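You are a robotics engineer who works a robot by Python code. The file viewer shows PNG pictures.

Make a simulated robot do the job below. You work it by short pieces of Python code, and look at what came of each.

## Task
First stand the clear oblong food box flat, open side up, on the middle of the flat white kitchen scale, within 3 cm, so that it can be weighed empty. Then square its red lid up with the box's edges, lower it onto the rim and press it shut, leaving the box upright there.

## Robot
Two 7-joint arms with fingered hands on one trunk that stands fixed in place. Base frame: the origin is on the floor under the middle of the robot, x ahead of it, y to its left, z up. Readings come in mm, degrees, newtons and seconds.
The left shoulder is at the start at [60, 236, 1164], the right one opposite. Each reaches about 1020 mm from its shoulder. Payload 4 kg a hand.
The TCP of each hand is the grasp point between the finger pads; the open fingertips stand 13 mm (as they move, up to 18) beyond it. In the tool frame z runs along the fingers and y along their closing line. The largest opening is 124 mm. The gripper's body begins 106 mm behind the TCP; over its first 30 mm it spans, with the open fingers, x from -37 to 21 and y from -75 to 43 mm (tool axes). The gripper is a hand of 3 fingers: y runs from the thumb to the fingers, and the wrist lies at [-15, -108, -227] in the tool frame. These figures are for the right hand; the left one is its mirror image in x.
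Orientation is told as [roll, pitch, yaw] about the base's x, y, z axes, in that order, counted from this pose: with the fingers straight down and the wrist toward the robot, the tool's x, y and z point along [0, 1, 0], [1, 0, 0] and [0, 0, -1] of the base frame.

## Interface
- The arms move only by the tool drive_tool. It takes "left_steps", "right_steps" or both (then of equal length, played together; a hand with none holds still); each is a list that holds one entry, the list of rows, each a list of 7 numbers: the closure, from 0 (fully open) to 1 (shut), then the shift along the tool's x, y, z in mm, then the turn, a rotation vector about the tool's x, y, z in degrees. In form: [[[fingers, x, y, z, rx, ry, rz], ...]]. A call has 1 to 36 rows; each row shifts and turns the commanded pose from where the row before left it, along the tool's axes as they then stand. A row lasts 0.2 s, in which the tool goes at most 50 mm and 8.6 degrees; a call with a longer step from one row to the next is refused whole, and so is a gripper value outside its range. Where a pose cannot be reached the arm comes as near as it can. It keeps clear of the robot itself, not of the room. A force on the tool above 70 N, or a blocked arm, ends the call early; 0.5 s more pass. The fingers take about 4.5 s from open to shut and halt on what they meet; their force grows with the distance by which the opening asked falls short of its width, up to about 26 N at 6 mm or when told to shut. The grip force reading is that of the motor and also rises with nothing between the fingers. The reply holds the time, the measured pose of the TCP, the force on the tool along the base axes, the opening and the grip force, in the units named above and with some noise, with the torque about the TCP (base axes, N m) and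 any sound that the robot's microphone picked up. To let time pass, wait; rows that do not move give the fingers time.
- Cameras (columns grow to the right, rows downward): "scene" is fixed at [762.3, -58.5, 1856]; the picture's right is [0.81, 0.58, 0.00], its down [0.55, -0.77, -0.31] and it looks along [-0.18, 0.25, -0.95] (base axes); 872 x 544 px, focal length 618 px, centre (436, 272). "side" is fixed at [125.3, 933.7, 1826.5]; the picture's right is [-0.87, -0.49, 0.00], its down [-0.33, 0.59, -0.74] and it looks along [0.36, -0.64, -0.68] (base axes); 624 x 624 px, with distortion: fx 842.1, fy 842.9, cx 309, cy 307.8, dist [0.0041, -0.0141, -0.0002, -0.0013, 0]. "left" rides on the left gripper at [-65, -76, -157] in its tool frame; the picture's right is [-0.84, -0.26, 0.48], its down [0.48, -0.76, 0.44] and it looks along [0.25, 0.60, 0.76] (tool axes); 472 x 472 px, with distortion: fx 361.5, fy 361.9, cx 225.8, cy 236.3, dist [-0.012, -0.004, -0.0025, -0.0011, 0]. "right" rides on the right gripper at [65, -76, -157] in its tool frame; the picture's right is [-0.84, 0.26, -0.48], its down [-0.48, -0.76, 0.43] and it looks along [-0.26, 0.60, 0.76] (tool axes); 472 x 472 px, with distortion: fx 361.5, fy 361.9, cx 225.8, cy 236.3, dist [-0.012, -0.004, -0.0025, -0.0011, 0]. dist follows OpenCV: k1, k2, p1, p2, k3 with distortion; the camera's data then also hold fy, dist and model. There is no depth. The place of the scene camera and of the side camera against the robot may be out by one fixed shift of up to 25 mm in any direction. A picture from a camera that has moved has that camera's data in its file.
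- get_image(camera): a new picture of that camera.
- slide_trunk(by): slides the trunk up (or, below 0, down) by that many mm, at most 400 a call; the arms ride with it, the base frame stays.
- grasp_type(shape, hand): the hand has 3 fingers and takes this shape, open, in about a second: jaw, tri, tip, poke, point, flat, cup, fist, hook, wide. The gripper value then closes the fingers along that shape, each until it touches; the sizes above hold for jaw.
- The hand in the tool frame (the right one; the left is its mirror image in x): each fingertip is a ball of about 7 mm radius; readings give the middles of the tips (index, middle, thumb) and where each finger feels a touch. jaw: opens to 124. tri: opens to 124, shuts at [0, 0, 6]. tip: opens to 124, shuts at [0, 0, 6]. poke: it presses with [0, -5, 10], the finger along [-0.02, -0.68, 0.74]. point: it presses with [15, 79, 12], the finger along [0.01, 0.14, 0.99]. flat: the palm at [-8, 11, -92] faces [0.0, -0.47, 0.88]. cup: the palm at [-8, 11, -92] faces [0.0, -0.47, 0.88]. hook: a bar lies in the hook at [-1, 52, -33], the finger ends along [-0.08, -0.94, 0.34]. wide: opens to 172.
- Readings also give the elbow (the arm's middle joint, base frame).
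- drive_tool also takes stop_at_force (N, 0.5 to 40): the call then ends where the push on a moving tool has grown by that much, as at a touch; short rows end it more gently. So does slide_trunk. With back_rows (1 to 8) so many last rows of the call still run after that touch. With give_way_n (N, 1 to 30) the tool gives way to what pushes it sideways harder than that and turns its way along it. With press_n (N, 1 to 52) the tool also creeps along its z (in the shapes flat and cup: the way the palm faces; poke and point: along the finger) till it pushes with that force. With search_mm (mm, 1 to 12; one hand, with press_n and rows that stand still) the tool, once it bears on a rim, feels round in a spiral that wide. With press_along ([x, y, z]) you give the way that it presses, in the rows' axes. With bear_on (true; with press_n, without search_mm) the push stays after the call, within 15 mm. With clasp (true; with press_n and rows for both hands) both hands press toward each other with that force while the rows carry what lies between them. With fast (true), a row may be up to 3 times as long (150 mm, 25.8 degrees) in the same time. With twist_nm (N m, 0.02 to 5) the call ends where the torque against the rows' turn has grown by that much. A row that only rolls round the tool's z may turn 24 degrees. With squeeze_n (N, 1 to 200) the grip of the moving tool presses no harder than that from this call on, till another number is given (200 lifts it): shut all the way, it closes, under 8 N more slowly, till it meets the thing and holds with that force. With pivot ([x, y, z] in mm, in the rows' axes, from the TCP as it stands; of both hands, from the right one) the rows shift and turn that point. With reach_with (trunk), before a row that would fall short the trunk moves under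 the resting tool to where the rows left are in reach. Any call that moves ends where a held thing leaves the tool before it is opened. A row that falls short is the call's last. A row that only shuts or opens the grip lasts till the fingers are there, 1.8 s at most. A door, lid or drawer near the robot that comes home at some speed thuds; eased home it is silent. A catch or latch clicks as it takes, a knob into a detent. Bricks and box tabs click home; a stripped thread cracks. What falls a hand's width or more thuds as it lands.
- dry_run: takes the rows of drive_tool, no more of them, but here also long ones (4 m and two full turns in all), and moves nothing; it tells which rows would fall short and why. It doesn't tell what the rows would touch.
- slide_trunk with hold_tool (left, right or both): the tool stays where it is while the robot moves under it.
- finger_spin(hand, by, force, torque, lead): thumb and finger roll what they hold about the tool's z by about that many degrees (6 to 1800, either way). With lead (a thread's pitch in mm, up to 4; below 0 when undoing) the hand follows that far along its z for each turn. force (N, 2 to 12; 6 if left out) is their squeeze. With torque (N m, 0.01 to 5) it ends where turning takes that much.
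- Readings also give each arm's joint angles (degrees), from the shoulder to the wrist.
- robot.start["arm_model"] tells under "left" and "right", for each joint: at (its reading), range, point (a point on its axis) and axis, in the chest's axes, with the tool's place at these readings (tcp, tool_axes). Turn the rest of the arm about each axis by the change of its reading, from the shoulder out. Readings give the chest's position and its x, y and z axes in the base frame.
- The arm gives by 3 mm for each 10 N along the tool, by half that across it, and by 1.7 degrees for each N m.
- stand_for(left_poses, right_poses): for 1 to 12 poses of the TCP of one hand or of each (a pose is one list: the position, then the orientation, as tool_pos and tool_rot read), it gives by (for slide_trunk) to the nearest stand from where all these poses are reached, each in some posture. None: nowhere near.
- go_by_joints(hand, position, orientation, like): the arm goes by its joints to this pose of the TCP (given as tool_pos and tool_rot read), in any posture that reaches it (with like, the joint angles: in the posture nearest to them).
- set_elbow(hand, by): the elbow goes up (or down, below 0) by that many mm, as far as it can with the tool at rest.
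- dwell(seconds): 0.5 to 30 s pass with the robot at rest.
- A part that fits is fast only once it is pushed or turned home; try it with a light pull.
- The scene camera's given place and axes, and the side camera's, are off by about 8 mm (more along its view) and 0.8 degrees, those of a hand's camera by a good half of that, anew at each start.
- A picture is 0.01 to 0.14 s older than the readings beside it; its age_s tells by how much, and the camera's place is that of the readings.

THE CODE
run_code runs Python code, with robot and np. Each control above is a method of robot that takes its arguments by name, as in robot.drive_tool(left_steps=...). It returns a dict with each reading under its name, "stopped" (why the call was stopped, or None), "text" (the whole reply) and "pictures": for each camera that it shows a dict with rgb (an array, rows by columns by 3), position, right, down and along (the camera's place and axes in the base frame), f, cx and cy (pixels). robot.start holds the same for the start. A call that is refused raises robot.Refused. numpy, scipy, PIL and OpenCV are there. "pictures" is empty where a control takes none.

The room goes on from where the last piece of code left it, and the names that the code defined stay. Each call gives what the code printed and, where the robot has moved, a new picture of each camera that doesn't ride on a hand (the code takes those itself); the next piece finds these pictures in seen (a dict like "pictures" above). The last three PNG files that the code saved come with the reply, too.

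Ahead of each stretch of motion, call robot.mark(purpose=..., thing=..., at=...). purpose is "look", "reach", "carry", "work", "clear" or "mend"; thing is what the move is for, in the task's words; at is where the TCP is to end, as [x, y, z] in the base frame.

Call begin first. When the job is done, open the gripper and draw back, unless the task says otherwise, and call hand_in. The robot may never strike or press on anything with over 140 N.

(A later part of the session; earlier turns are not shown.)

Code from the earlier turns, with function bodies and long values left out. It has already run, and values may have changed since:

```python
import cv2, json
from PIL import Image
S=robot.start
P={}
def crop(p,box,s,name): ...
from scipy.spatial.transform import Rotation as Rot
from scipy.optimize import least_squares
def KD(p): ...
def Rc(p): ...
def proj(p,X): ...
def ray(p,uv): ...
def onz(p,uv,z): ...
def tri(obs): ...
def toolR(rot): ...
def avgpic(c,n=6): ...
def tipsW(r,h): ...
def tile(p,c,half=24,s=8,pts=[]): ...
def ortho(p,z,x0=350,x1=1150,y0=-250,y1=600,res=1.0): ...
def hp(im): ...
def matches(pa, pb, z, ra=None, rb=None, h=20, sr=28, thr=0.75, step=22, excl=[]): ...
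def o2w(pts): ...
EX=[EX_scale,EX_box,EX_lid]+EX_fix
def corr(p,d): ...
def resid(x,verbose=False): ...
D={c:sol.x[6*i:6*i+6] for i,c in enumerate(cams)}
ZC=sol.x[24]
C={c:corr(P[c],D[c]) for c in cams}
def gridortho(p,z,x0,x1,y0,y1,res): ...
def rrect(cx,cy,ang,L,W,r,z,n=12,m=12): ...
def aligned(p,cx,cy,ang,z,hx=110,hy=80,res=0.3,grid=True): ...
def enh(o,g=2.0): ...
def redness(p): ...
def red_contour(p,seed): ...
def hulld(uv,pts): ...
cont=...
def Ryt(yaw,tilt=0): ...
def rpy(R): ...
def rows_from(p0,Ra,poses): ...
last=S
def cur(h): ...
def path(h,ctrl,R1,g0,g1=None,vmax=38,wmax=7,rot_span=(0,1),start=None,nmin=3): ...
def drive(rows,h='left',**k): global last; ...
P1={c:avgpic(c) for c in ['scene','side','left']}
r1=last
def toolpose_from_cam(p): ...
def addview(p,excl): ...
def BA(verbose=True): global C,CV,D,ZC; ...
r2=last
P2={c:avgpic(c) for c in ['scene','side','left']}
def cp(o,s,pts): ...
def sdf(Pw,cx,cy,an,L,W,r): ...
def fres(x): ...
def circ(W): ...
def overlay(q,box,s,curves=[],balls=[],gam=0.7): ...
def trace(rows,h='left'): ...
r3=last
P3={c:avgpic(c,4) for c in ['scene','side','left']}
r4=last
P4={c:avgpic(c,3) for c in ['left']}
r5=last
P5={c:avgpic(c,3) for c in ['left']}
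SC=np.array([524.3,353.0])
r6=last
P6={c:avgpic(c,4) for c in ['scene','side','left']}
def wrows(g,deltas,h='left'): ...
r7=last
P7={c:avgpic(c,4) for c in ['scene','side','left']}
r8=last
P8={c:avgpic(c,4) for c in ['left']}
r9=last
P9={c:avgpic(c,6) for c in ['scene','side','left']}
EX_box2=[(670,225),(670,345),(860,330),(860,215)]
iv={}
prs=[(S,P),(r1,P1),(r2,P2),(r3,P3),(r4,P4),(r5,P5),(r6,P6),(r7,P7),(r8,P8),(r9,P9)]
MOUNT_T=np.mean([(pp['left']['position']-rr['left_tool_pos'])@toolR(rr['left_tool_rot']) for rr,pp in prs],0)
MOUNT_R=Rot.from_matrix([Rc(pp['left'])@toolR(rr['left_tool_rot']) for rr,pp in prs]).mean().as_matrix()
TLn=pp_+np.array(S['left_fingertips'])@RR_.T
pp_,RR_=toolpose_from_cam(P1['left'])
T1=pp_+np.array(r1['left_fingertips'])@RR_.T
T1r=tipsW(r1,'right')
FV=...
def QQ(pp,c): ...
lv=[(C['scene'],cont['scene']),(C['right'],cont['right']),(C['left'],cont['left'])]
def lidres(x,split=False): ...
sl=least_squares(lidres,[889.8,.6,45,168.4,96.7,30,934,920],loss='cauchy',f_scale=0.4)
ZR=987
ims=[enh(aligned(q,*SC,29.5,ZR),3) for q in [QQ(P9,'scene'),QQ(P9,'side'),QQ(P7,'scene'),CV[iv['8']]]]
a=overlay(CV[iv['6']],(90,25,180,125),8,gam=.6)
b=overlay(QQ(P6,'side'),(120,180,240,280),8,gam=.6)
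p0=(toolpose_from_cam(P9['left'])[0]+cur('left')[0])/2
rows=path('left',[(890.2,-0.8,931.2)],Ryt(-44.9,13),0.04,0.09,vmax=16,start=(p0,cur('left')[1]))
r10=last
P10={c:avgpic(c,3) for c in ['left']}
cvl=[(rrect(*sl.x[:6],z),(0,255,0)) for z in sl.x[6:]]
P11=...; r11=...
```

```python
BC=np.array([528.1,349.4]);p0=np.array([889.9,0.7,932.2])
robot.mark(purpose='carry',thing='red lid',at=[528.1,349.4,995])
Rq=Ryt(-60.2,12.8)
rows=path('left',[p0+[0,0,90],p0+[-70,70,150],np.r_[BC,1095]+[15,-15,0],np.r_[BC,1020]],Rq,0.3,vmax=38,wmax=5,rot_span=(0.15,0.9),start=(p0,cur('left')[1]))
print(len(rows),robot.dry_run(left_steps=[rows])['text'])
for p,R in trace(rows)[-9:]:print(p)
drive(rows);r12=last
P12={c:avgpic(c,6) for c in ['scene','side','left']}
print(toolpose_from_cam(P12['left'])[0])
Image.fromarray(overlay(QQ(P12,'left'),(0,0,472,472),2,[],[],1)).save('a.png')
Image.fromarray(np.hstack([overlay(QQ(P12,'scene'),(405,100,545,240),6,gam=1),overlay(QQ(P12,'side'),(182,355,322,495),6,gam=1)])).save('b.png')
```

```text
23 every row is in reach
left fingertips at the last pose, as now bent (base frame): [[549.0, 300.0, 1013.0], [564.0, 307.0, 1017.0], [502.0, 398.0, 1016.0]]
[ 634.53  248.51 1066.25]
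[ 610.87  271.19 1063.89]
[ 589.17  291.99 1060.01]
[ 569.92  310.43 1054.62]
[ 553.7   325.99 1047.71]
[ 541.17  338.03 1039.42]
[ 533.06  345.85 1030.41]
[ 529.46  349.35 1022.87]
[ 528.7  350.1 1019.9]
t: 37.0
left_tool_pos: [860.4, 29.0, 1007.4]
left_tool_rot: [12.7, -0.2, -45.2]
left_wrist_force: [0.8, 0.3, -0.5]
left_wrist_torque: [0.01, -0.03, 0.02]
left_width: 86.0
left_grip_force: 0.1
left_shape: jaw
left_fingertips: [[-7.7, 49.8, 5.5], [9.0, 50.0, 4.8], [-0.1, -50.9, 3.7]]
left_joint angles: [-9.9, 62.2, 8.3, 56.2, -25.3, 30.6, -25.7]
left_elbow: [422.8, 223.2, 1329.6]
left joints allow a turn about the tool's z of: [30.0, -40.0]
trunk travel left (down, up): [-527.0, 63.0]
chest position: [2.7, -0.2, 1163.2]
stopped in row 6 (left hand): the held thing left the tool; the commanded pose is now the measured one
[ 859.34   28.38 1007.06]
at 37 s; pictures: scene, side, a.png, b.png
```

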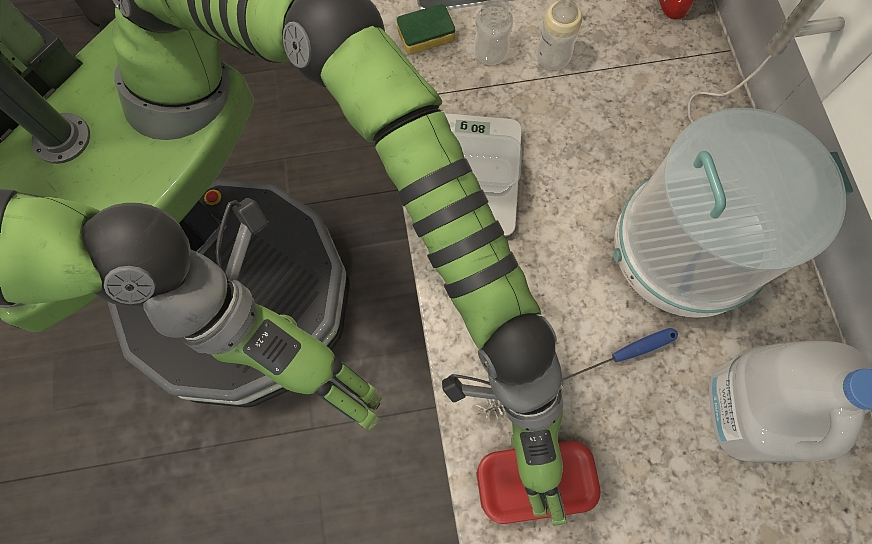

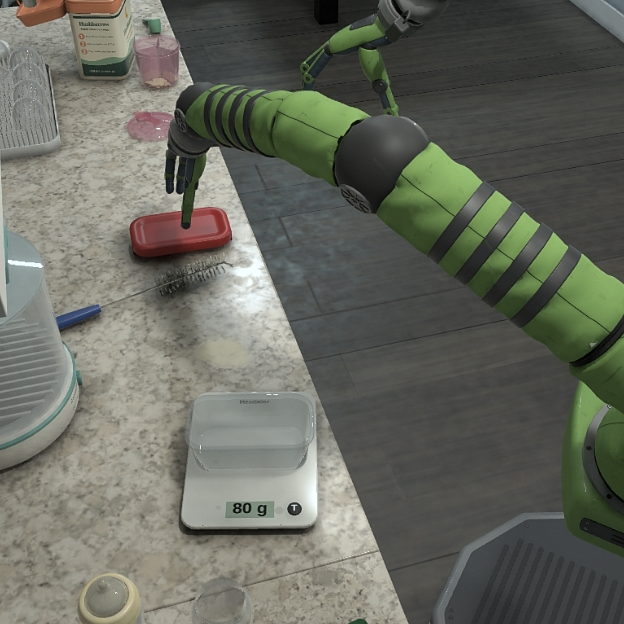

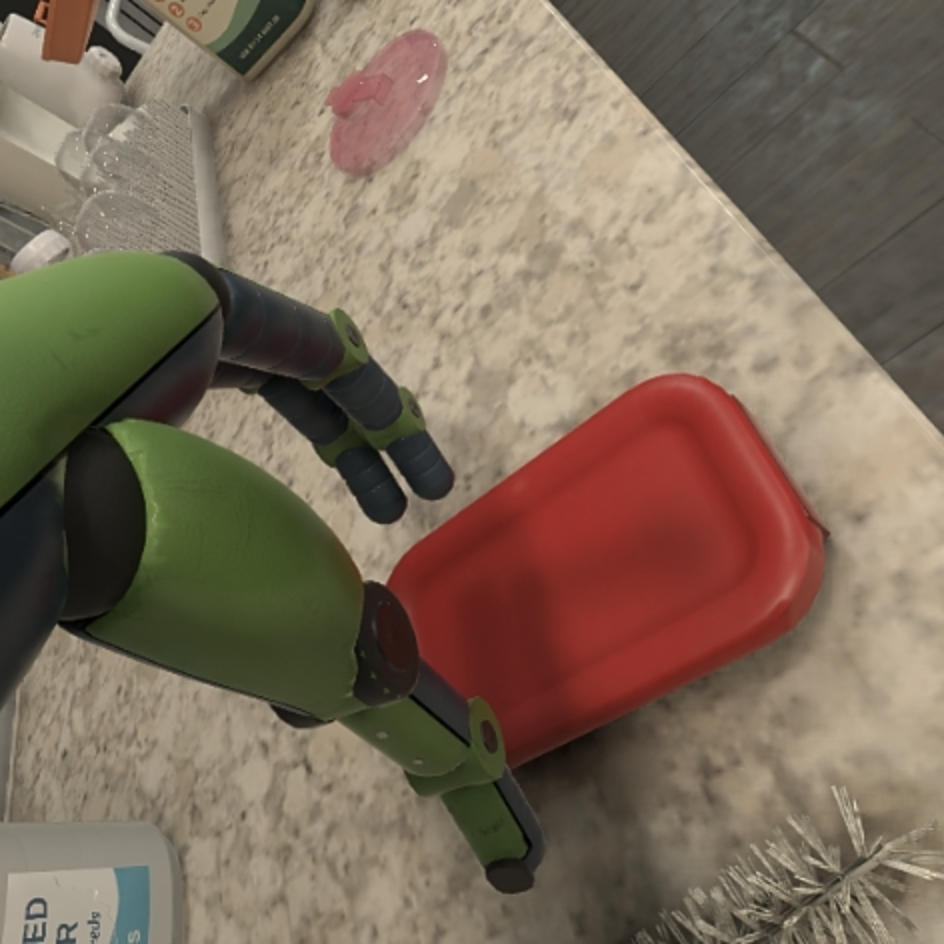

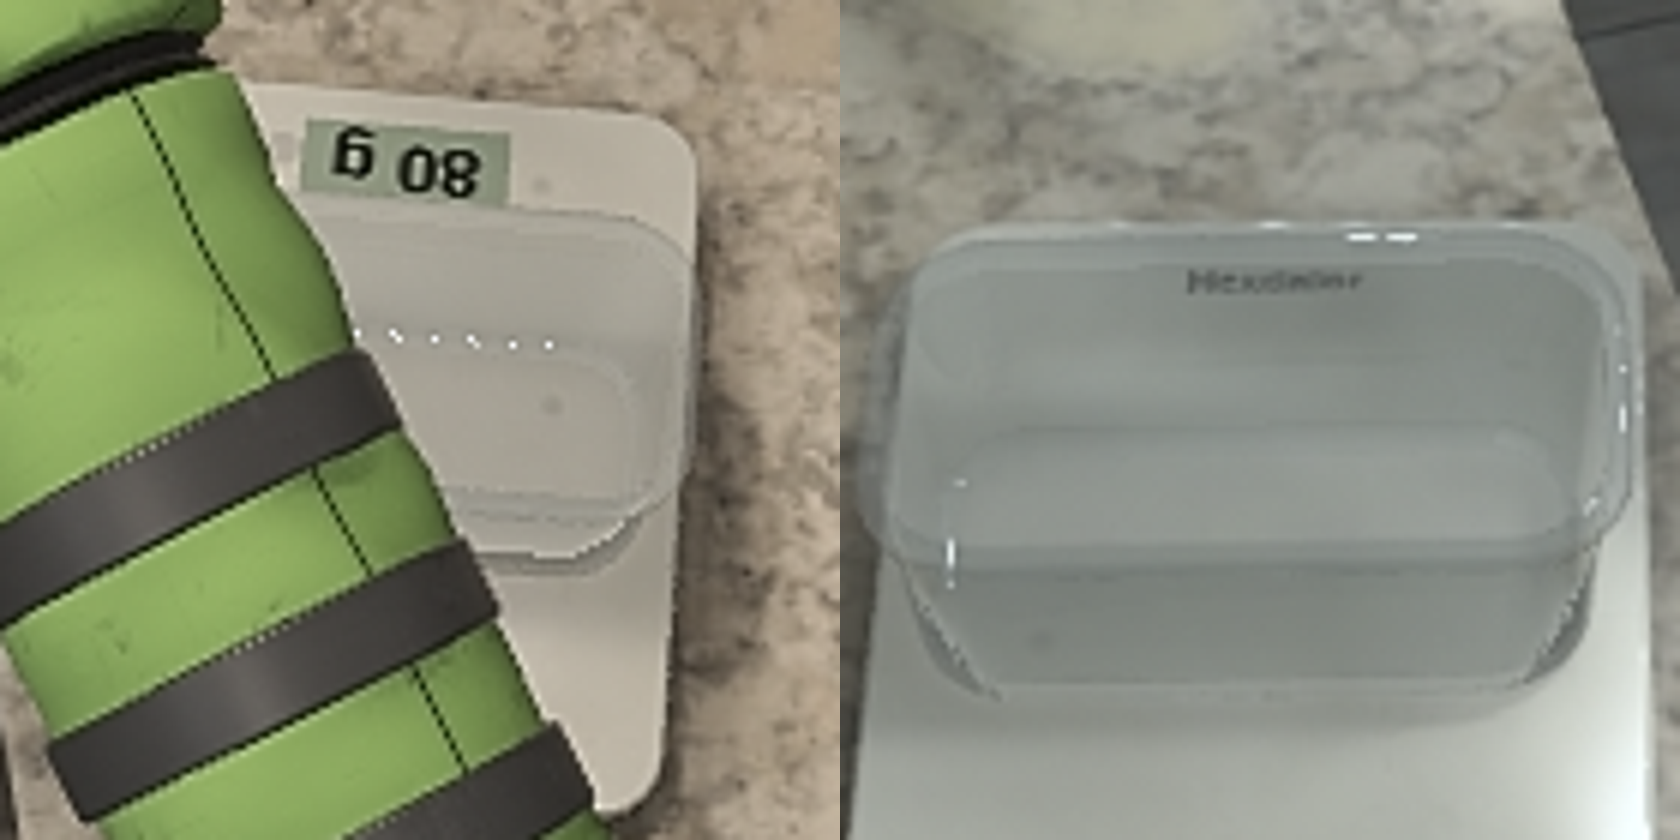

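```python
def refine(p,excl=EX,sr=8):
    q=corr(p,D['left']);ms=[(j,matches(CV[j],q,ZC,excl=excl,sr=sr)) for j in (0,1)];ms=[(j,m) for j,m in ms if len(m)]
    def res(e):
        r=[e/np.array([.7,.7,.7,.15,.15,.15])];qq=corr(q,e)
        for j,m in ms:
            ee=(onz(CV[j],m[:,:2],ZC)-onz(qq,m[:,2:],ZC))[:,:2];n=np.linalg.norm(ee,axis=1)
            r.append((ee/np.sqrt(1+(n/0.5)**2)[:,None]**0.9).ravel()/0.4*min(1,np.sqrt(40/len(m))))
        return np.concatenate(r)
    e=least_squares(res,np.zeros(6)).x;print('refine',[len(m) for j,m in ms],e);return corr(q,e)
def tcp_of(q):
    # TCP implied by a corrected hand-camera pose
    Rn=Rot.from_rotvec(D['left'][3:],degrees=True).as_matrix()@Rc(q);pos=q['position']-D['left'][:3]@Rn
    R=Rn.T@MOUNT_R;return pos-R@MOUNT_T,R
LD=sl.x[3:6];LH=sl.x[6]-sl.x[7]
LM=np.r_[rrect(0,0,0,*LD,0,m=0),rrect(0,0,0,*LD,-LH,m=0)]
def lidX(x,Mdl=LM): return Mdl@Rot.from_euler('xyz',[x[4],x[5],x[3]],degrees=True).as_matrix().T+x[:3]
def all_red(q,near,rad):
    a=cv2.resize(q['rgb'].astype(np.float32),None,fx=4,fy=4,interpolation=cv2.INTER_CUBIC)
    m=((a[...,0]>1.75*a[...,1])&(a[...,0]>50)).astype(np.uint8)
    cs,_=cv2.findContours(m,cv2.RETR_EXTERNAL,cv2.CHAIN_APPROX_NONE)
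    c=np.concatenate([c[:,0] for c in cs if len(c)>100]);c=((c+.5)/4-.5)[::5]
    return c[abs(hulld(proj(q,near),c))<rad]
def fitlid(qs,x0,flat=False):
    x=np.array(x0,float)
    for it,(rad,fs) in enumerate([(12,2),(4,.7),(2,.4)]):
        sc=[np.linalg.norm(q['position']-x[:3])/q['f'] for q in qs]
        cts=[all_red(q,lidX(x),rad/s) for q,s in zip(qs,sc)]
        def res(y,split=False):
            o=[hulld(proj(q,lidX(y)),c)*s**0.5*np.sqrt(150/len(c)) for q,c,s in zip(qs,cts,sc)]
            if split:return o
            if flat:o.append(np.tile([y[2]-x0[2],y[4],y[5]],100)*5)
            return np.concatenate(o)
        x=least_squares(res,x,loss='cauchy',f_scale=fs).x
    print('lid',x,[(len(e),np.median(abs(e)).round(2)) for e in res(x,1)]);return x
q12=refine(P12['left']);print(tcp_of(q12)[0])
xl=fitlid([q12,QQ(P12,'scene'),QQ(P12,'side')],[885,6,934.2,44,0,0])
q11=refine(P11['left']);print(tcp_of(q11)[0])
xl11=fitlid([q11,QQ(P11,'scene'),QQ(P11,'side')],[890,1,934.2,45,0,0])
Image.fromarray(np.hstack([overlay(corr(pp['left'],D['left']),(160,280,300,472),3,gam=.7) for pp in (P10,P11,P5,P12)])).save('a.png')
```

```text
refine [22, 49] [-0.36  0.64  0.51 -0.01 -0.12  0.09]
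[ 860.17   29.19 1007.05]
lid [885.71   5.64 934.54  43.15   0.65  -0.19] [(361, np.float64(0.14)), (221, np.float64(0.19)), (184, np.float64(0.44))]
refine [15, 39] [-0.2   0.95  0.26  0.03 -0.04 -0.07]
[890.52   0.31 931.75]
lid [889.95   0.67 934.75  44.6    0.33  -0.14] [(489, np.float64(0.19)), (201, np.float64(0.22)), (144, np.float64(0.55))]
at 37 s; pictures: a.png
```

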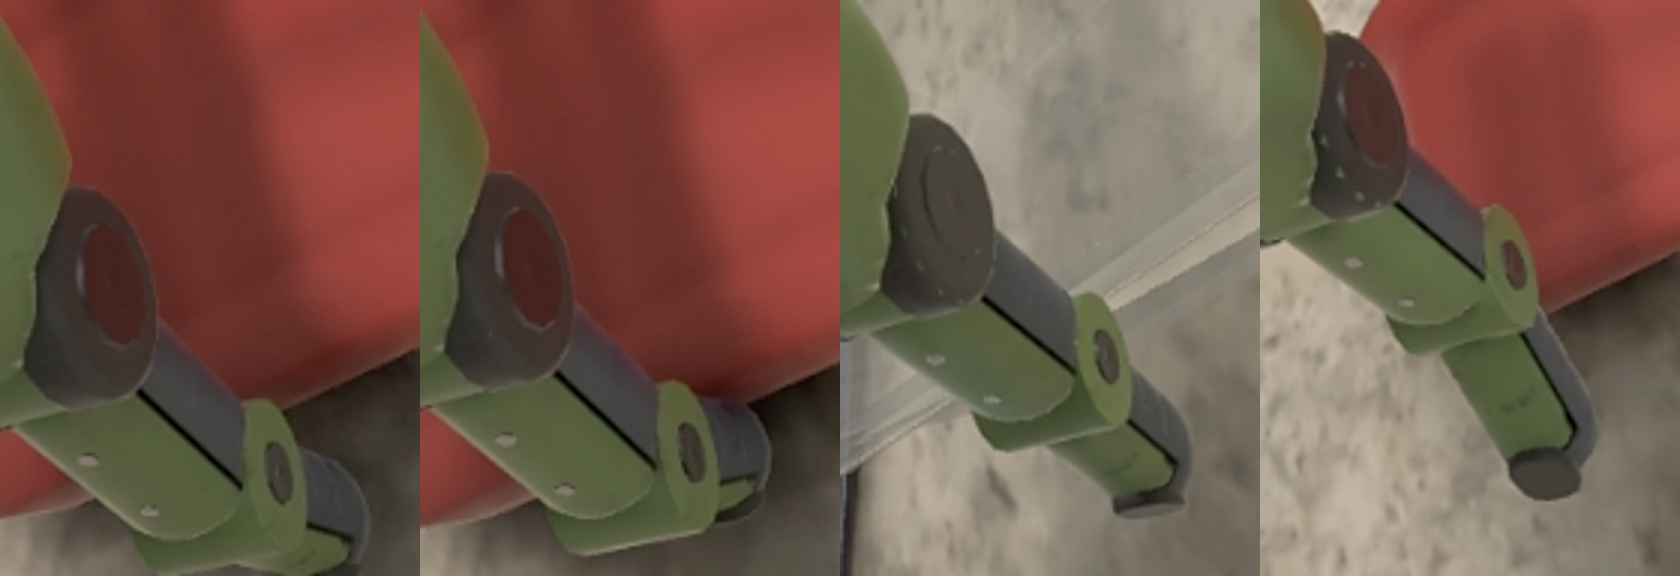

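```python
robot.mark(purpose='mend',thing='red lid',at=[885.7,5.6,927])
Rl2=Ryt(-46.85,10)
rows=path('left',[(885.7,5.6,1000),(885.7,5.6,985),(885.7,5.6,927)],Rl2,0.07,vmax=13,rot_span=(0,0.7),start=tcp_of(q12))
print(len(rows),robot.dry_run(left_steps=[rows])['text'])
for p,R in trace(rows):print(p)
drive(rows);r13=last
P13={c:avgpic(c,3) for c in ['left']};q13=refine(P13['left']);print(tcp_of(q13)[0],tipsW(r13,'left'))
Image.fromarray(overlay(q13,(0,0,472,472),2,[(lidX(xl),(0,255,0))],tipsW(r13,'left'),1)).save('a.png')
```

```text
12 every row is in reach
left fingertips at the last pose, as now bent (base frame): [[915.0, -36.0, 921.0], [927.0, -25.0, 924.0], [851.0, 43.0, 924.0]]
[ 861.79   27.71 1007.  ]
[ 865.6    24.18 1005.7 ]
[ 871.19   19.01 1003.01]
[877.43  13.21 997.59]
[882.18   8.79 988.2 ]
[884.48   6.62 976.46]
[885.37   5.74 964.34]
[885.67   5.42 952.84]
[885.74   5.32 942.71]
[885.74   5.29 934.62]
[885.73   5.28 929.26]
[885.73   5.27 927.33]
t: 40.0
left_tool_pos: [885.0, 5.5, 926.9]
left_tool_rot: [10.1, 0.3, -46.5]
left_wrist_force: [-0.4, 0.3, -0.3]
left_wrist_torque: [-0.03, -0.05, 0.01]
left_width: 113.2
left_grip_force: 0.0
left_shape: jaw
left_fingertips: [[-7.8, 64.5, 4.8], [8.3, 64.4, 5.0], [-0.6, -64.7, 3.1]]
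left_joint angles: [-8.0, 76.0, 12.1, 40.3, -23.3, 34.3, -32.1]
left_elbow: [451.0, 196.8, 1240.7]
left joints allow a turn about the tool's z of: [10.0, -50.0]
trunk travel left (down, up): [-527.0, 63.0]
chest position: [2.9, -0.3, 1163.2]
refine [6, 35] [-0.64 -0.31  0.56  0.03 -0.06  0.06]
[884.26   5.99 926.64] [[924.42 -45.97 920.47]
 [935.88 -34.97 923.1 ]
 [840.42  52.41 924.08]]
at 40 s; pictures: scene, side, a.png
```

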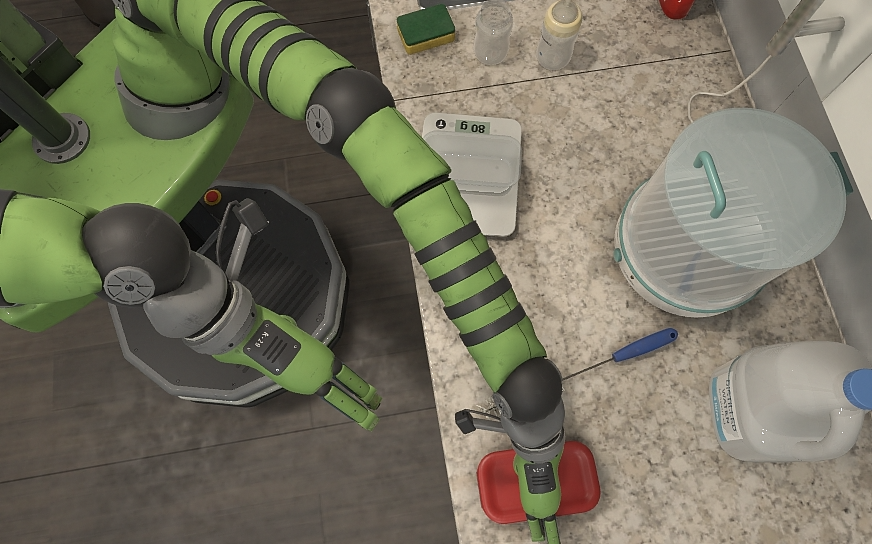

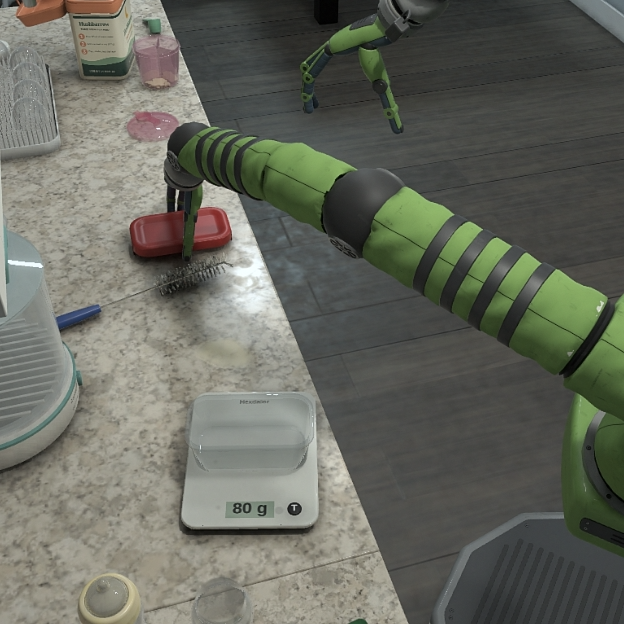

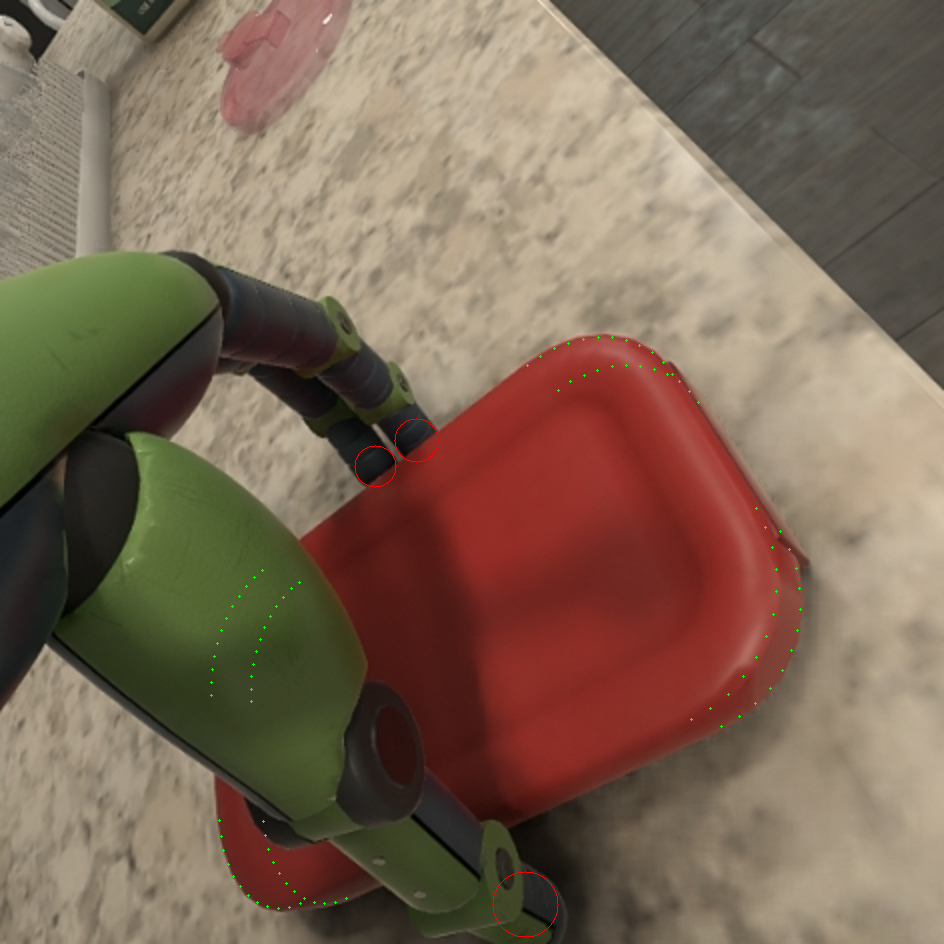

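```python
drive([[0.25,0,0,0,0,0,0]],squeeze_n=12);r14=last
P14={c:avgpic(c,3) for c in ['left']}
Image.fromarray(overlay(QQ(P14,'left'),(0,0,472,472),2,[(lidX(xl),(0,255,0))],tipsW(r14,'left'),1)).save('a.png')
```

```text
t: 41.5
left_tool_pos: [883.9, 6.7, 927.0]
left_tool_rot: [10.1, 0.3, -46.5]
left_wrist_force: [-2.7, 1.4, 5.7]
left_mean force: [-0.33, 0.22, 0.08]
left_wrist_torque: [0.12, 0.1, -0.01]
left_width: 93.2
left_grip_force: 7.8
left_shape: jaw
left_fingertips: [[-7.7, 53.0, 4.7], [8.4, 52.9, 5.1], [0.4, -61.2, 3.8]]
left_touch: [[-7.7, 48.3, 4.5], [8.8, 48.5, 5.1], [-0.5, -49.3, -8.6]]
left_joint angles: [-8.1, 76.0, 12.1, 40.1, -23.3, 34.4, -32.1]
left_elbow: [451.0, 196.8, 1240.7]
left joints allow a turn about the tool's z of: [10.0, -50.0]
trunk travel left (down, up): [-527.0, 63.0]
chest position: [2.8, -0.3, 1163.3]
at 41 s; pictures: scene, side, a.png
```

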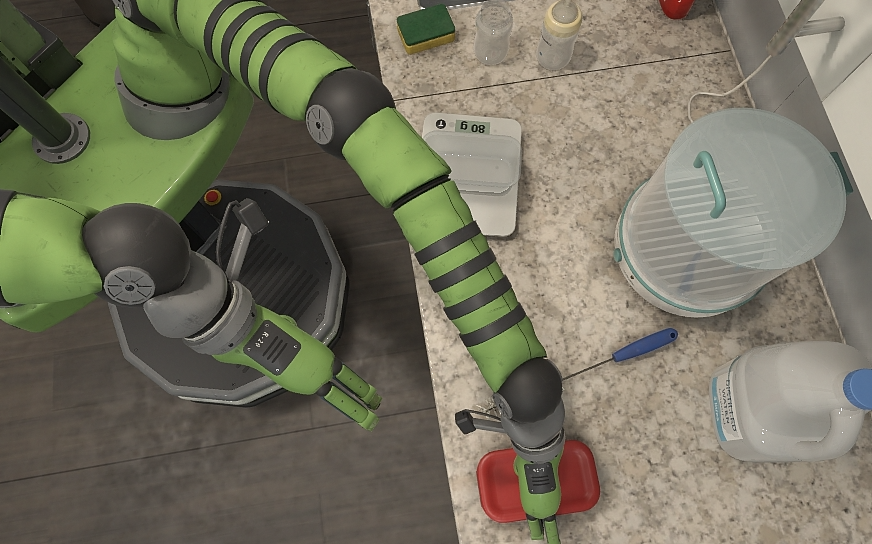

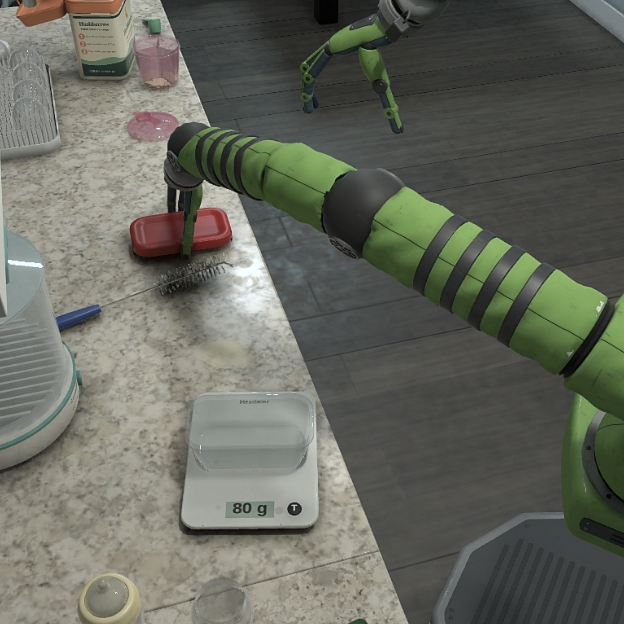

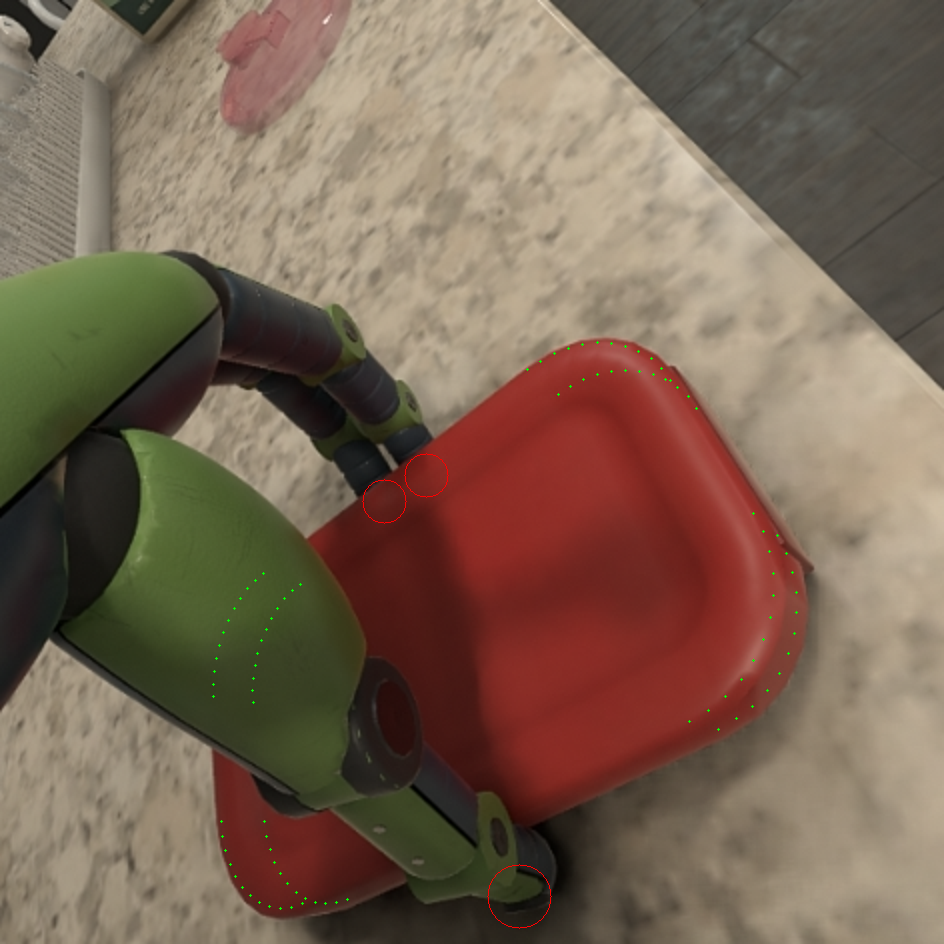

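```python
def show(r): print('\n'.join(l for l in r['text'].split('\n') if not l.startswith(('right_','chest','trunk','left_elbow','left joints','left_joint'))))
last=robot.dwell(seconds=0.6);show(last);r15=last
P15={c:avgpic(c,3) for c in ['left','side']}
Image.fromarray(np.hstack([overlay(QQ(pp,'left'),(160,280,300,472),3,balls=tipsW(rr,'left'),gam=.6) for pp,rr in ((P13,r13),(P11,r11),(P14,r14),(P15,r15))])).save('a.png')
```

```text
t: 42.1
left_tool_pos: [884.5, 4.6, 926.6]
left_tool_rot: [10.1, 0.2, -46.7]
left_wrist_force: [-0.7, -0.5, -0.8]
left_mean force: [-0.29, 0.43, 2.38]
left_wrist_torque: [-0.03, 0.0, 0.02]
left_width: 95.0
left_grip_force: 11.3
left_shape: jaw
left_fingertips: [[-7.6, 54.0, 5.5], [8.7, 53.2, 4.5], [-1.1, -53.9, 4.0]]
left_touch: [[-8.1, 49.9, 5.0], [9.3, 49.3, 4.1], [0.2, -49.2, 4.9]]
at 42 s; pictures: scene, side, a.png
```

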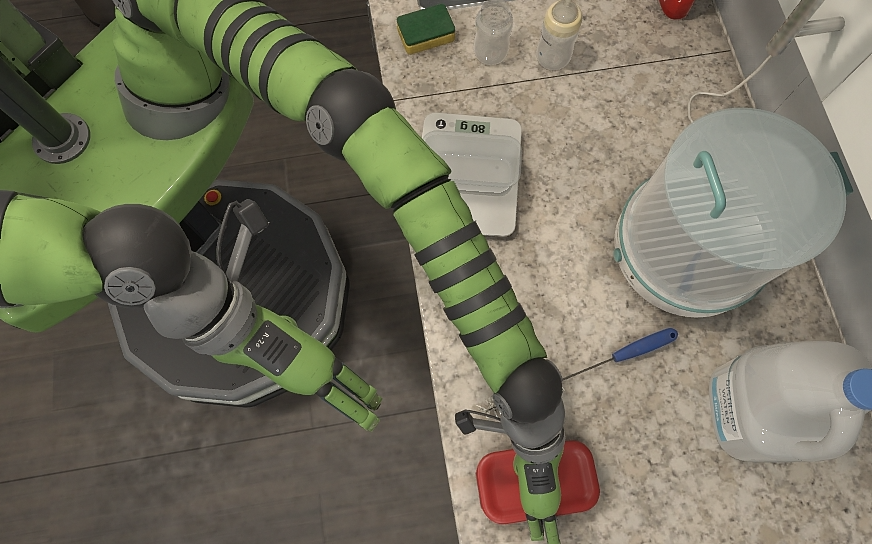

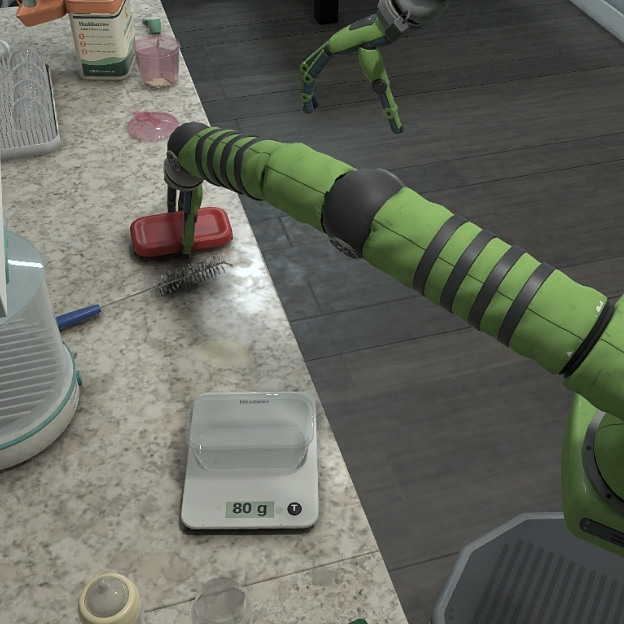

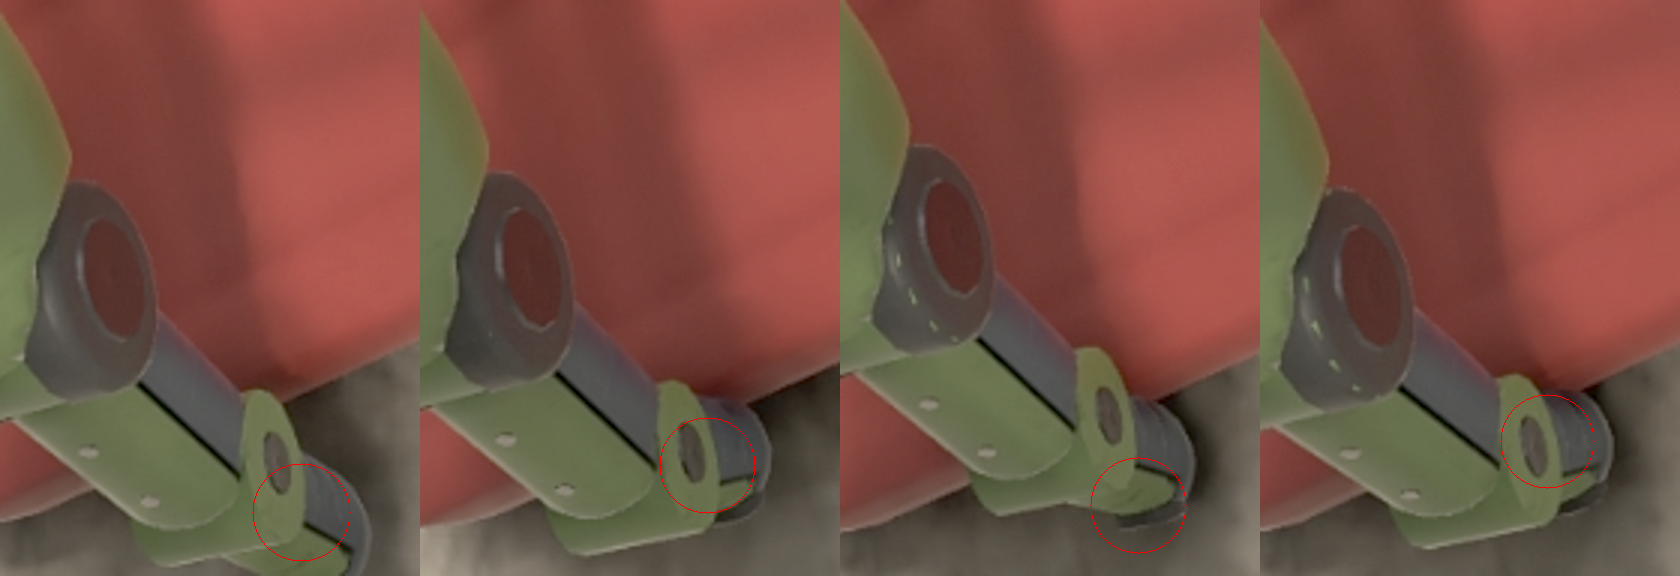

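```python
for i in range(3):
    last=robot.dwell(seconds=0.5);print(last['t'],last['left_width'],last['left_grip_force'],last['left_mean force'],last['left_fingertips'],last.get('left_touch'))
```

```text
42.6 95.8 6.9 [-0.74, 0.66, 3.42] [[-8.0, 56.2, 4.5], [8.9, 55.3, 5.5], [0.0, -55.0, 6.3]] [[-7.5, 51.0, 4.9], [8.5, 50.8, 5.0], [-1.4, -46.4, -7.3]]
43.1 92.2 6.3 [0.06, 0.14, 0.96] [[-8.7, 53.3, 4.5], [8.9, 53.0, 3.8], [0.1, -61.6, 3.9]] [[-8.2, 48.6, 4.9], [9.4, 48.8, 4.9], [-0.8, -50.1, -6.5]]
43.6 95.1 10.2 [-0.82, 1.15, 3.14] [[-7.8, 55.1, 5.5], [8.4, 55.1, 5.1], [-0.8, -54.1, 5.4]] [[-8.2, 49.4, 4.5], [8.8, 49.7, 5.2], [-1.9, -47.8, -5.2]]
at 44 s; pictures: scene, side
```

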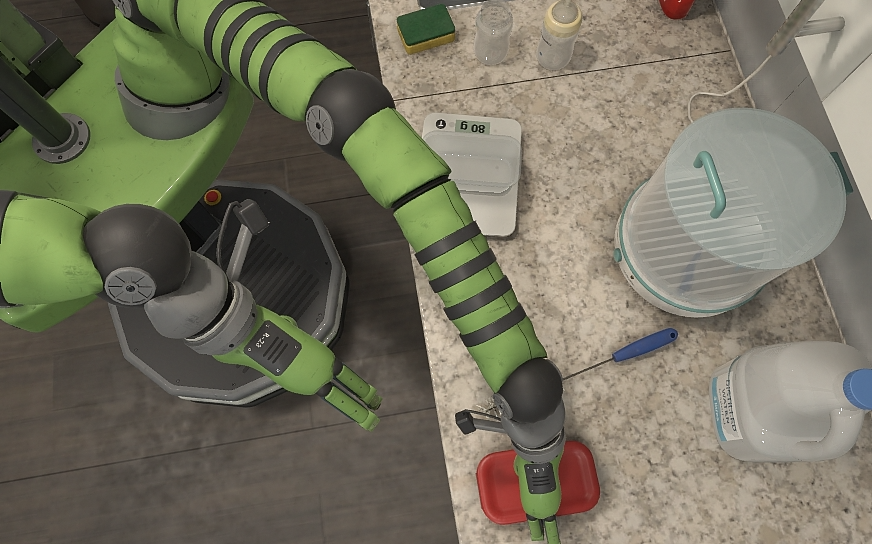

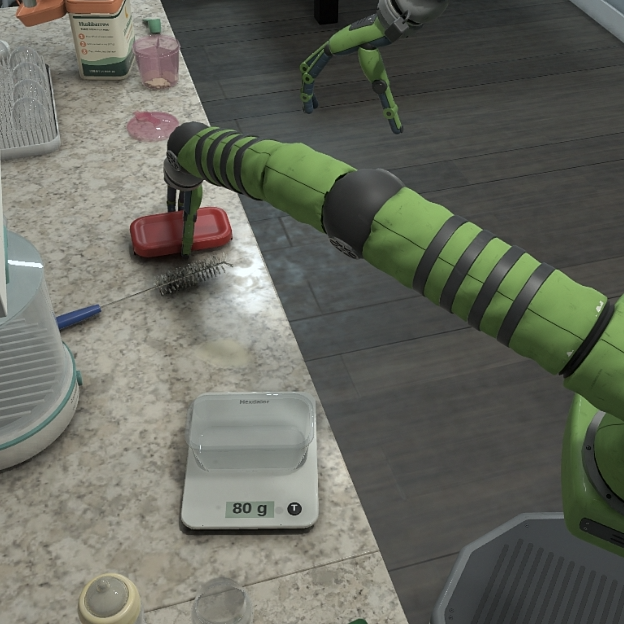

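```python
def brief(r): print(r['t'],r['left_width'],r['left_grip_force'],r['left_wrist_force'],r.get('left_mean force'),r['left_fingertips'],r.get('left_touch'),r['stopped'])
last=robot.drive_tool(left_steps=[[[0.25,0,0,0,0,0,0]]],squeeze_n=4);brief(last)
for i in range(3):
    last=robot.dwell(seconds=0.5);brief(last)
```

```text
44.4 95.4 4.1 [1.2, -0.1, -0.8] [-0.47, 0.37, 2.05] [[-7.8, 55.1, 5.5], [8.4, 55.1, 5.1], [-0.8, -54.1, 5.4]] [[-7.2, 50.2, 4.8], [8.9, 49.4, 5.4], [0.4, -48.0, -6.6]] None
45.0 94.2 4.3 [0.0, 0.4, -0.1] [0.15, -0.5, -0.45] [[-8.7, 53.6, 4.9], [9.6, 53.4, 3.5], [0.7, -57.0, 5.1]] [[-8.2, 47.8, 5.1], [8.4, 48.1, 3.4], [0.0, -49.0, -1.9]] None
45.5 94.2 4.5 [-0.2, 0.0, -0.4] [-0.17, -0.02, -0.57] [[-8.7, 53.6, 4.9], [9.6, 53.4, 3.5], [0.7, -57.0, 5.1]] [[-8.1, 48.2, 5.0], [8.5, 47.4, 4.0], [0.7, -49.1, -2.1]] None
46.0 94.2 4.1 [0.0, 0.1, -0.1] [-0.15, -0.13, -0.36] [[-8.7, 53.6, 4.9], [9.6, 53.4, 3.5], [0.7, -57.0, 5.1]] [[-8.0, 47.8, 5.0], [9.0, 47.5, 4.6], [-0.5, -48.7, -1.6]] None
at 46 s; pictures: scene, side
```

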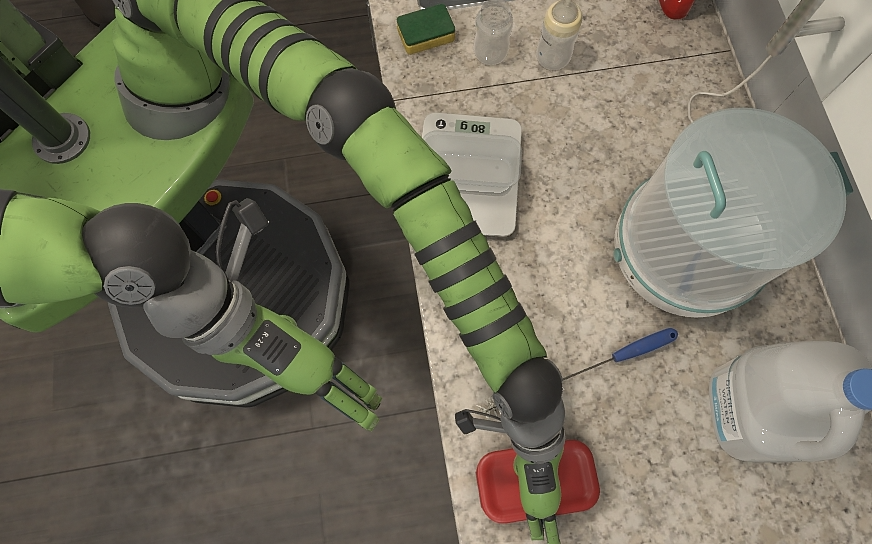

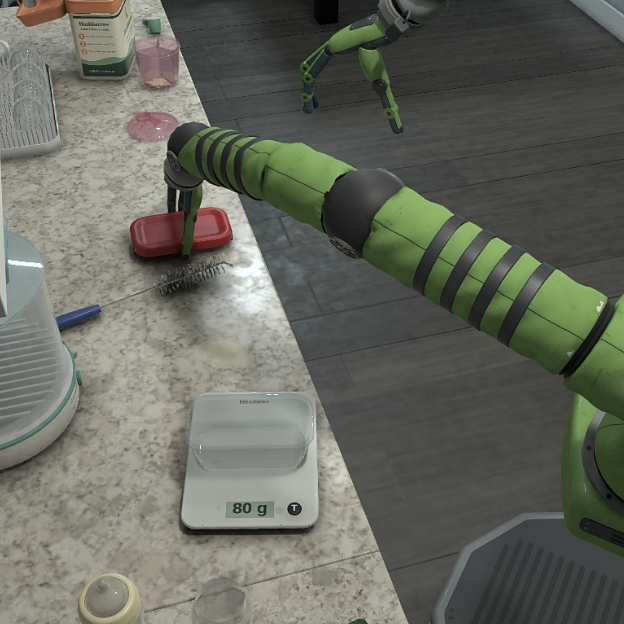

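```python
robot.mark(purpose='carry',thing='red lid',at=[528.1,349.4,990])
drive(wrows(0.25,[(0,0,2),(0,0,5),(-.5,.3,7),(-1,.5,7),(-1,.6,4)]));r16=last
P16={c:avgpic(c,4) for c in ['scene','side','left']}
q16=refine(P16['left']);print(tcp_of(q16)[0])
xl16=fitlid([q16,QQ(P16,'scene'),QQ(P16,'side')],[882,7,960,43,0,0])
Image.fromarray(overlay(q16,(0,0,472,472),2,[(lidX(xl16),(0,255,0))],tipsW(r16,'left'),1)).save('a.png')
```

```text
t: 47.3
left_tool_pos: [882.3, 8.3, 951.8]
left_tool_rot: [10.1, 0.2, -46.7]
left_wrist_force: [1.4, -0.5, -1.3]
left_wrist_torque: [0.0, -0.03, 0.01]
left_width: 94.2
left_grip_force: 4.1
left_shape: jaw
left_fingertips: [[-8.7, 53.6, 4.9], [9.6, 53.4, 3.5], [0.7, -57.0, 5.1]]
left_touch: [[-8.2, 48.0, 4.7], [9.6, 48.0, 5.0], [-0.2, -49.1, -1.9]]
left_joint angles: [-8.5, 73.4, 12.0, 41.7, -23.1, 35.5, -31.6]
left_elbow: [447.1, 202.6, 1257.7]
left joints allow a turn about the tool's z of: [10.0, -50.0]
trunk travel left (down, up): [-527.0, 63.0]
chest position: [2.8, -0.3, 1163.2]
refine [16, 38] [ 0.04  0.16  0.7   0.01 -0.06 -0.05]
[882.44   8.09 952.18]
lid [881.92   8.33 961.13  43.82   1.04  -0.47] [(491, np.float64(0.11)), (206, np.float64(0.21)), (162, np.float64(0.46))]
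at 47 s; pictures: scene, side, a.png
```

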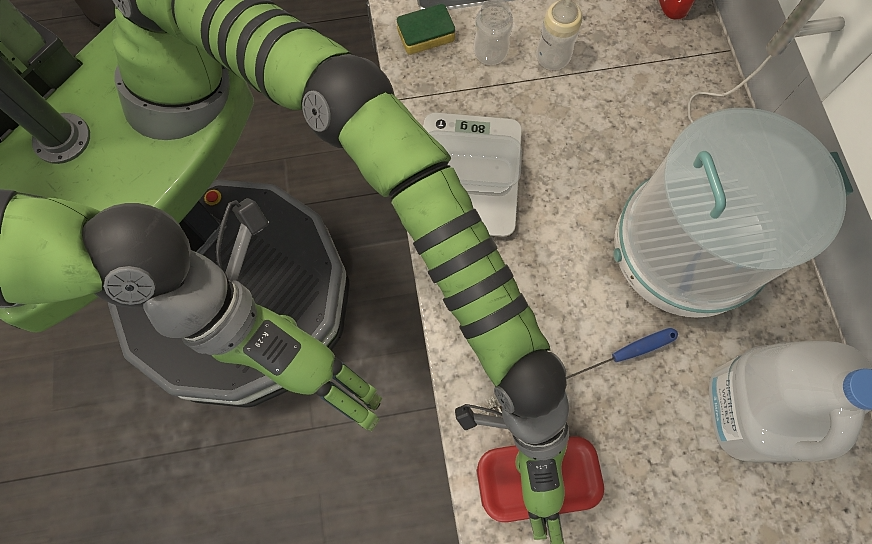

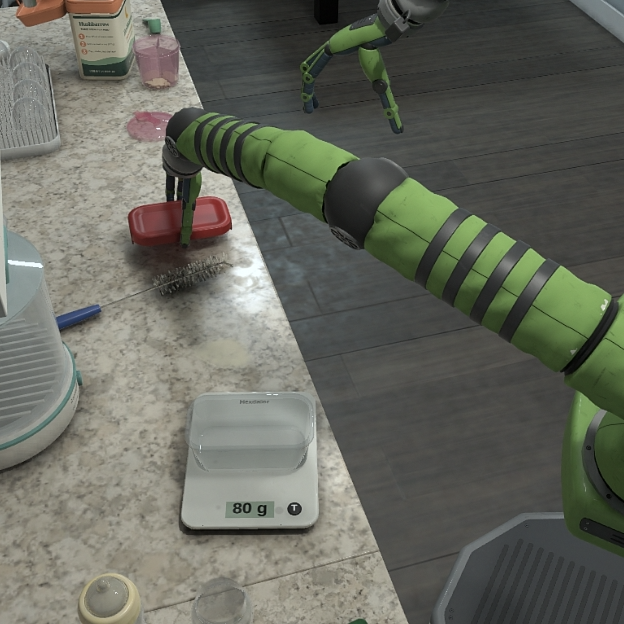

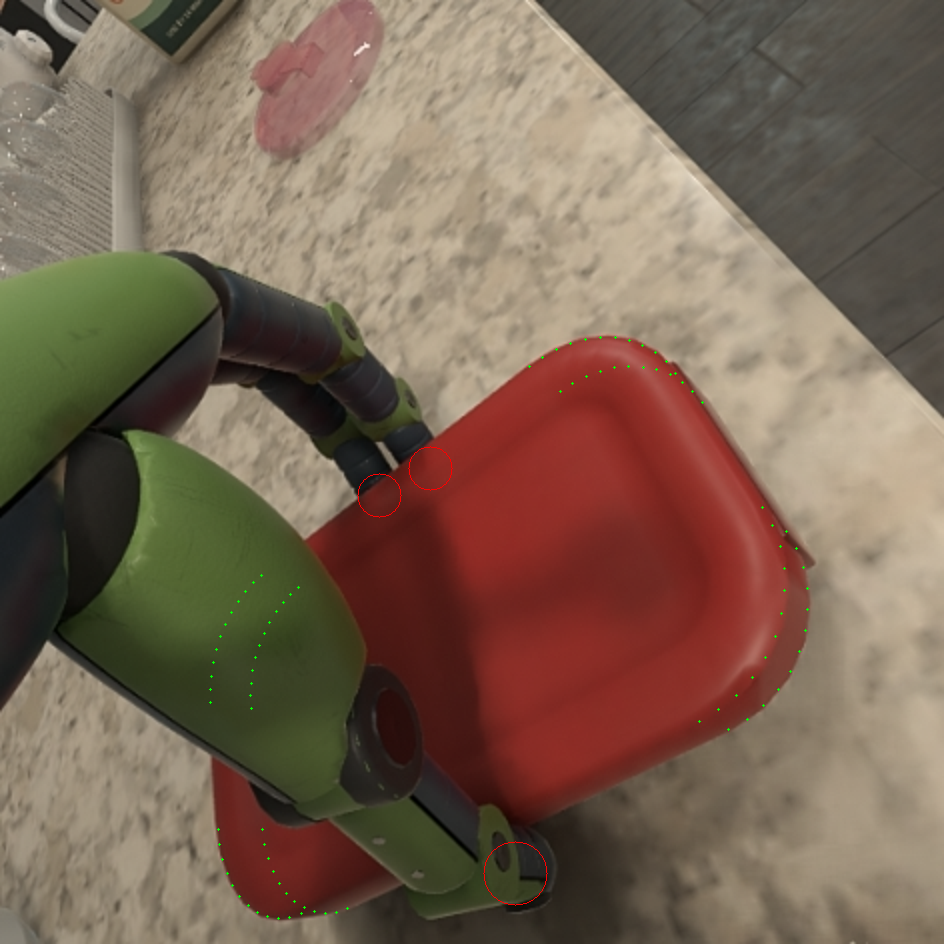

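```python
a=np.radians(29.5);BC=SC+1.9*np.array([np.cos(a),np.sin(a)])-5.3*np.array([-np.sin(a),np.cos(a)]);BANG=30.0;ZR=987.5;print(BC)
def lidR(x,bias=(0.45,-0.17)): return Rot.from_euler('xyz',[x[4]-bias[0],x[5]-bias[1],x[3]],degrees=True).as_matrix()
pt,Rt=tcp_of(q16);Rrel=Rt.T@lidR(xl16);prel=Rt.T@(xl16[:3]-pt)
Rq=Rot.from_euler('z',BANG,degrees=True).as_matrix()@Rrel.T
pq=np.r_[BC,ZR+24.7+9]-Rq@prel;print(pq,rpy(Rq),rpy(Rt))
rows=path('left',[pt+[-10,10,70],pt+[-70,80,115],pq+[20,-20,60],pq],Rq,0.25,vmax=30,wmax=5,rot_span=(0.1,0.9),start=(pt,Rt))
print(len(rows),robot.dry_run(left_steps=[rows])['text'])
drive(rows);r17=last
P17={c:avgpic(c,6) for c in ['scene','side','left']}
q17=refine(P17['left']);print(tcp_of(q17)[0])
xl17=fitlid([q17,QQ(P17,'scene'),QQ(P17,'side')],[*BC,ZR+33.7,30,0,0])
rim=rrect(*BC,BANG,161.3,90.6,26,ZR)
cvs=[(lidX(xl17),(0,255,0)),(rim,(0,0,255))]
Image.fromarray(overlay(q17,(0,0,472,472),2,cvs,[],1)).save('a.png')
Image.fromarray(np.hstack([overlay(QQ(P17,'scene'),(405,100,545,240),6,cvs,gam=1),overlay(QQ(P17,'side'),(182,355,322,495),6,cvs,gam=1)])).save('b.png')
```

```text
[528.56 349.32]
[ 529.02  348.86 1012.25] [  9.86  -0.45 -60.43] [ 10.15   0.15 -46.62]
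27 every row is in reach
left fingertips at the last pose, as now bent (base frame): [[551.0, 299.0, 1005.0], [566.0, 307.0, 1009.0], [505.0, 399.0, 1005.0]]
t: 54.0
left_tool_pos: [530.1, 347.8, 1011.5]
left_tool_rot: [9.6, -0.8, -60.6]
left_wrist_force: [0.4, -0.5, -1.1]
left_wrist_torque: [0.0, 0.02, -0.01]
left_width: 94.2
left_grip_force: 4.1
left_shape: jaw
left_fingertips: [[-8.7, 53.6, 4.9], [9.6, 53.4, 3.5], [0.7, -57.0, 5.1]]
left_touch: [[-7.5, 47.7, 5.0], [9.2, 47.6, 5.2], [0.0, -48.9, -2.1]]
left_joint angles: [67.6, 22.4, 53.7, 121.2, -0.9, 24.3, -87.0]
left_elbow: [156.9, 497.9, 1449.6]
left joints allow a turn about the tool's z of: [170.0, -360.0]
trunk travel left (down, up): [-527.0, 63.0]
chest position: [2.1, 1.4, 1164.5]
refine [9, 74] [ 0.52 -0.84  0.25  0.04 -0.03  0.04]
[ 530.07  347.71 1010.76]
lid [ 529.71  347.79 1019.94   29.8     0.99    0.07] [(492, np.float64(0.14)), (184, np.float64(0.44)), (200, np.float64(0.17))]
at 54 s; pictures: scene, side, a.png, b.png
```

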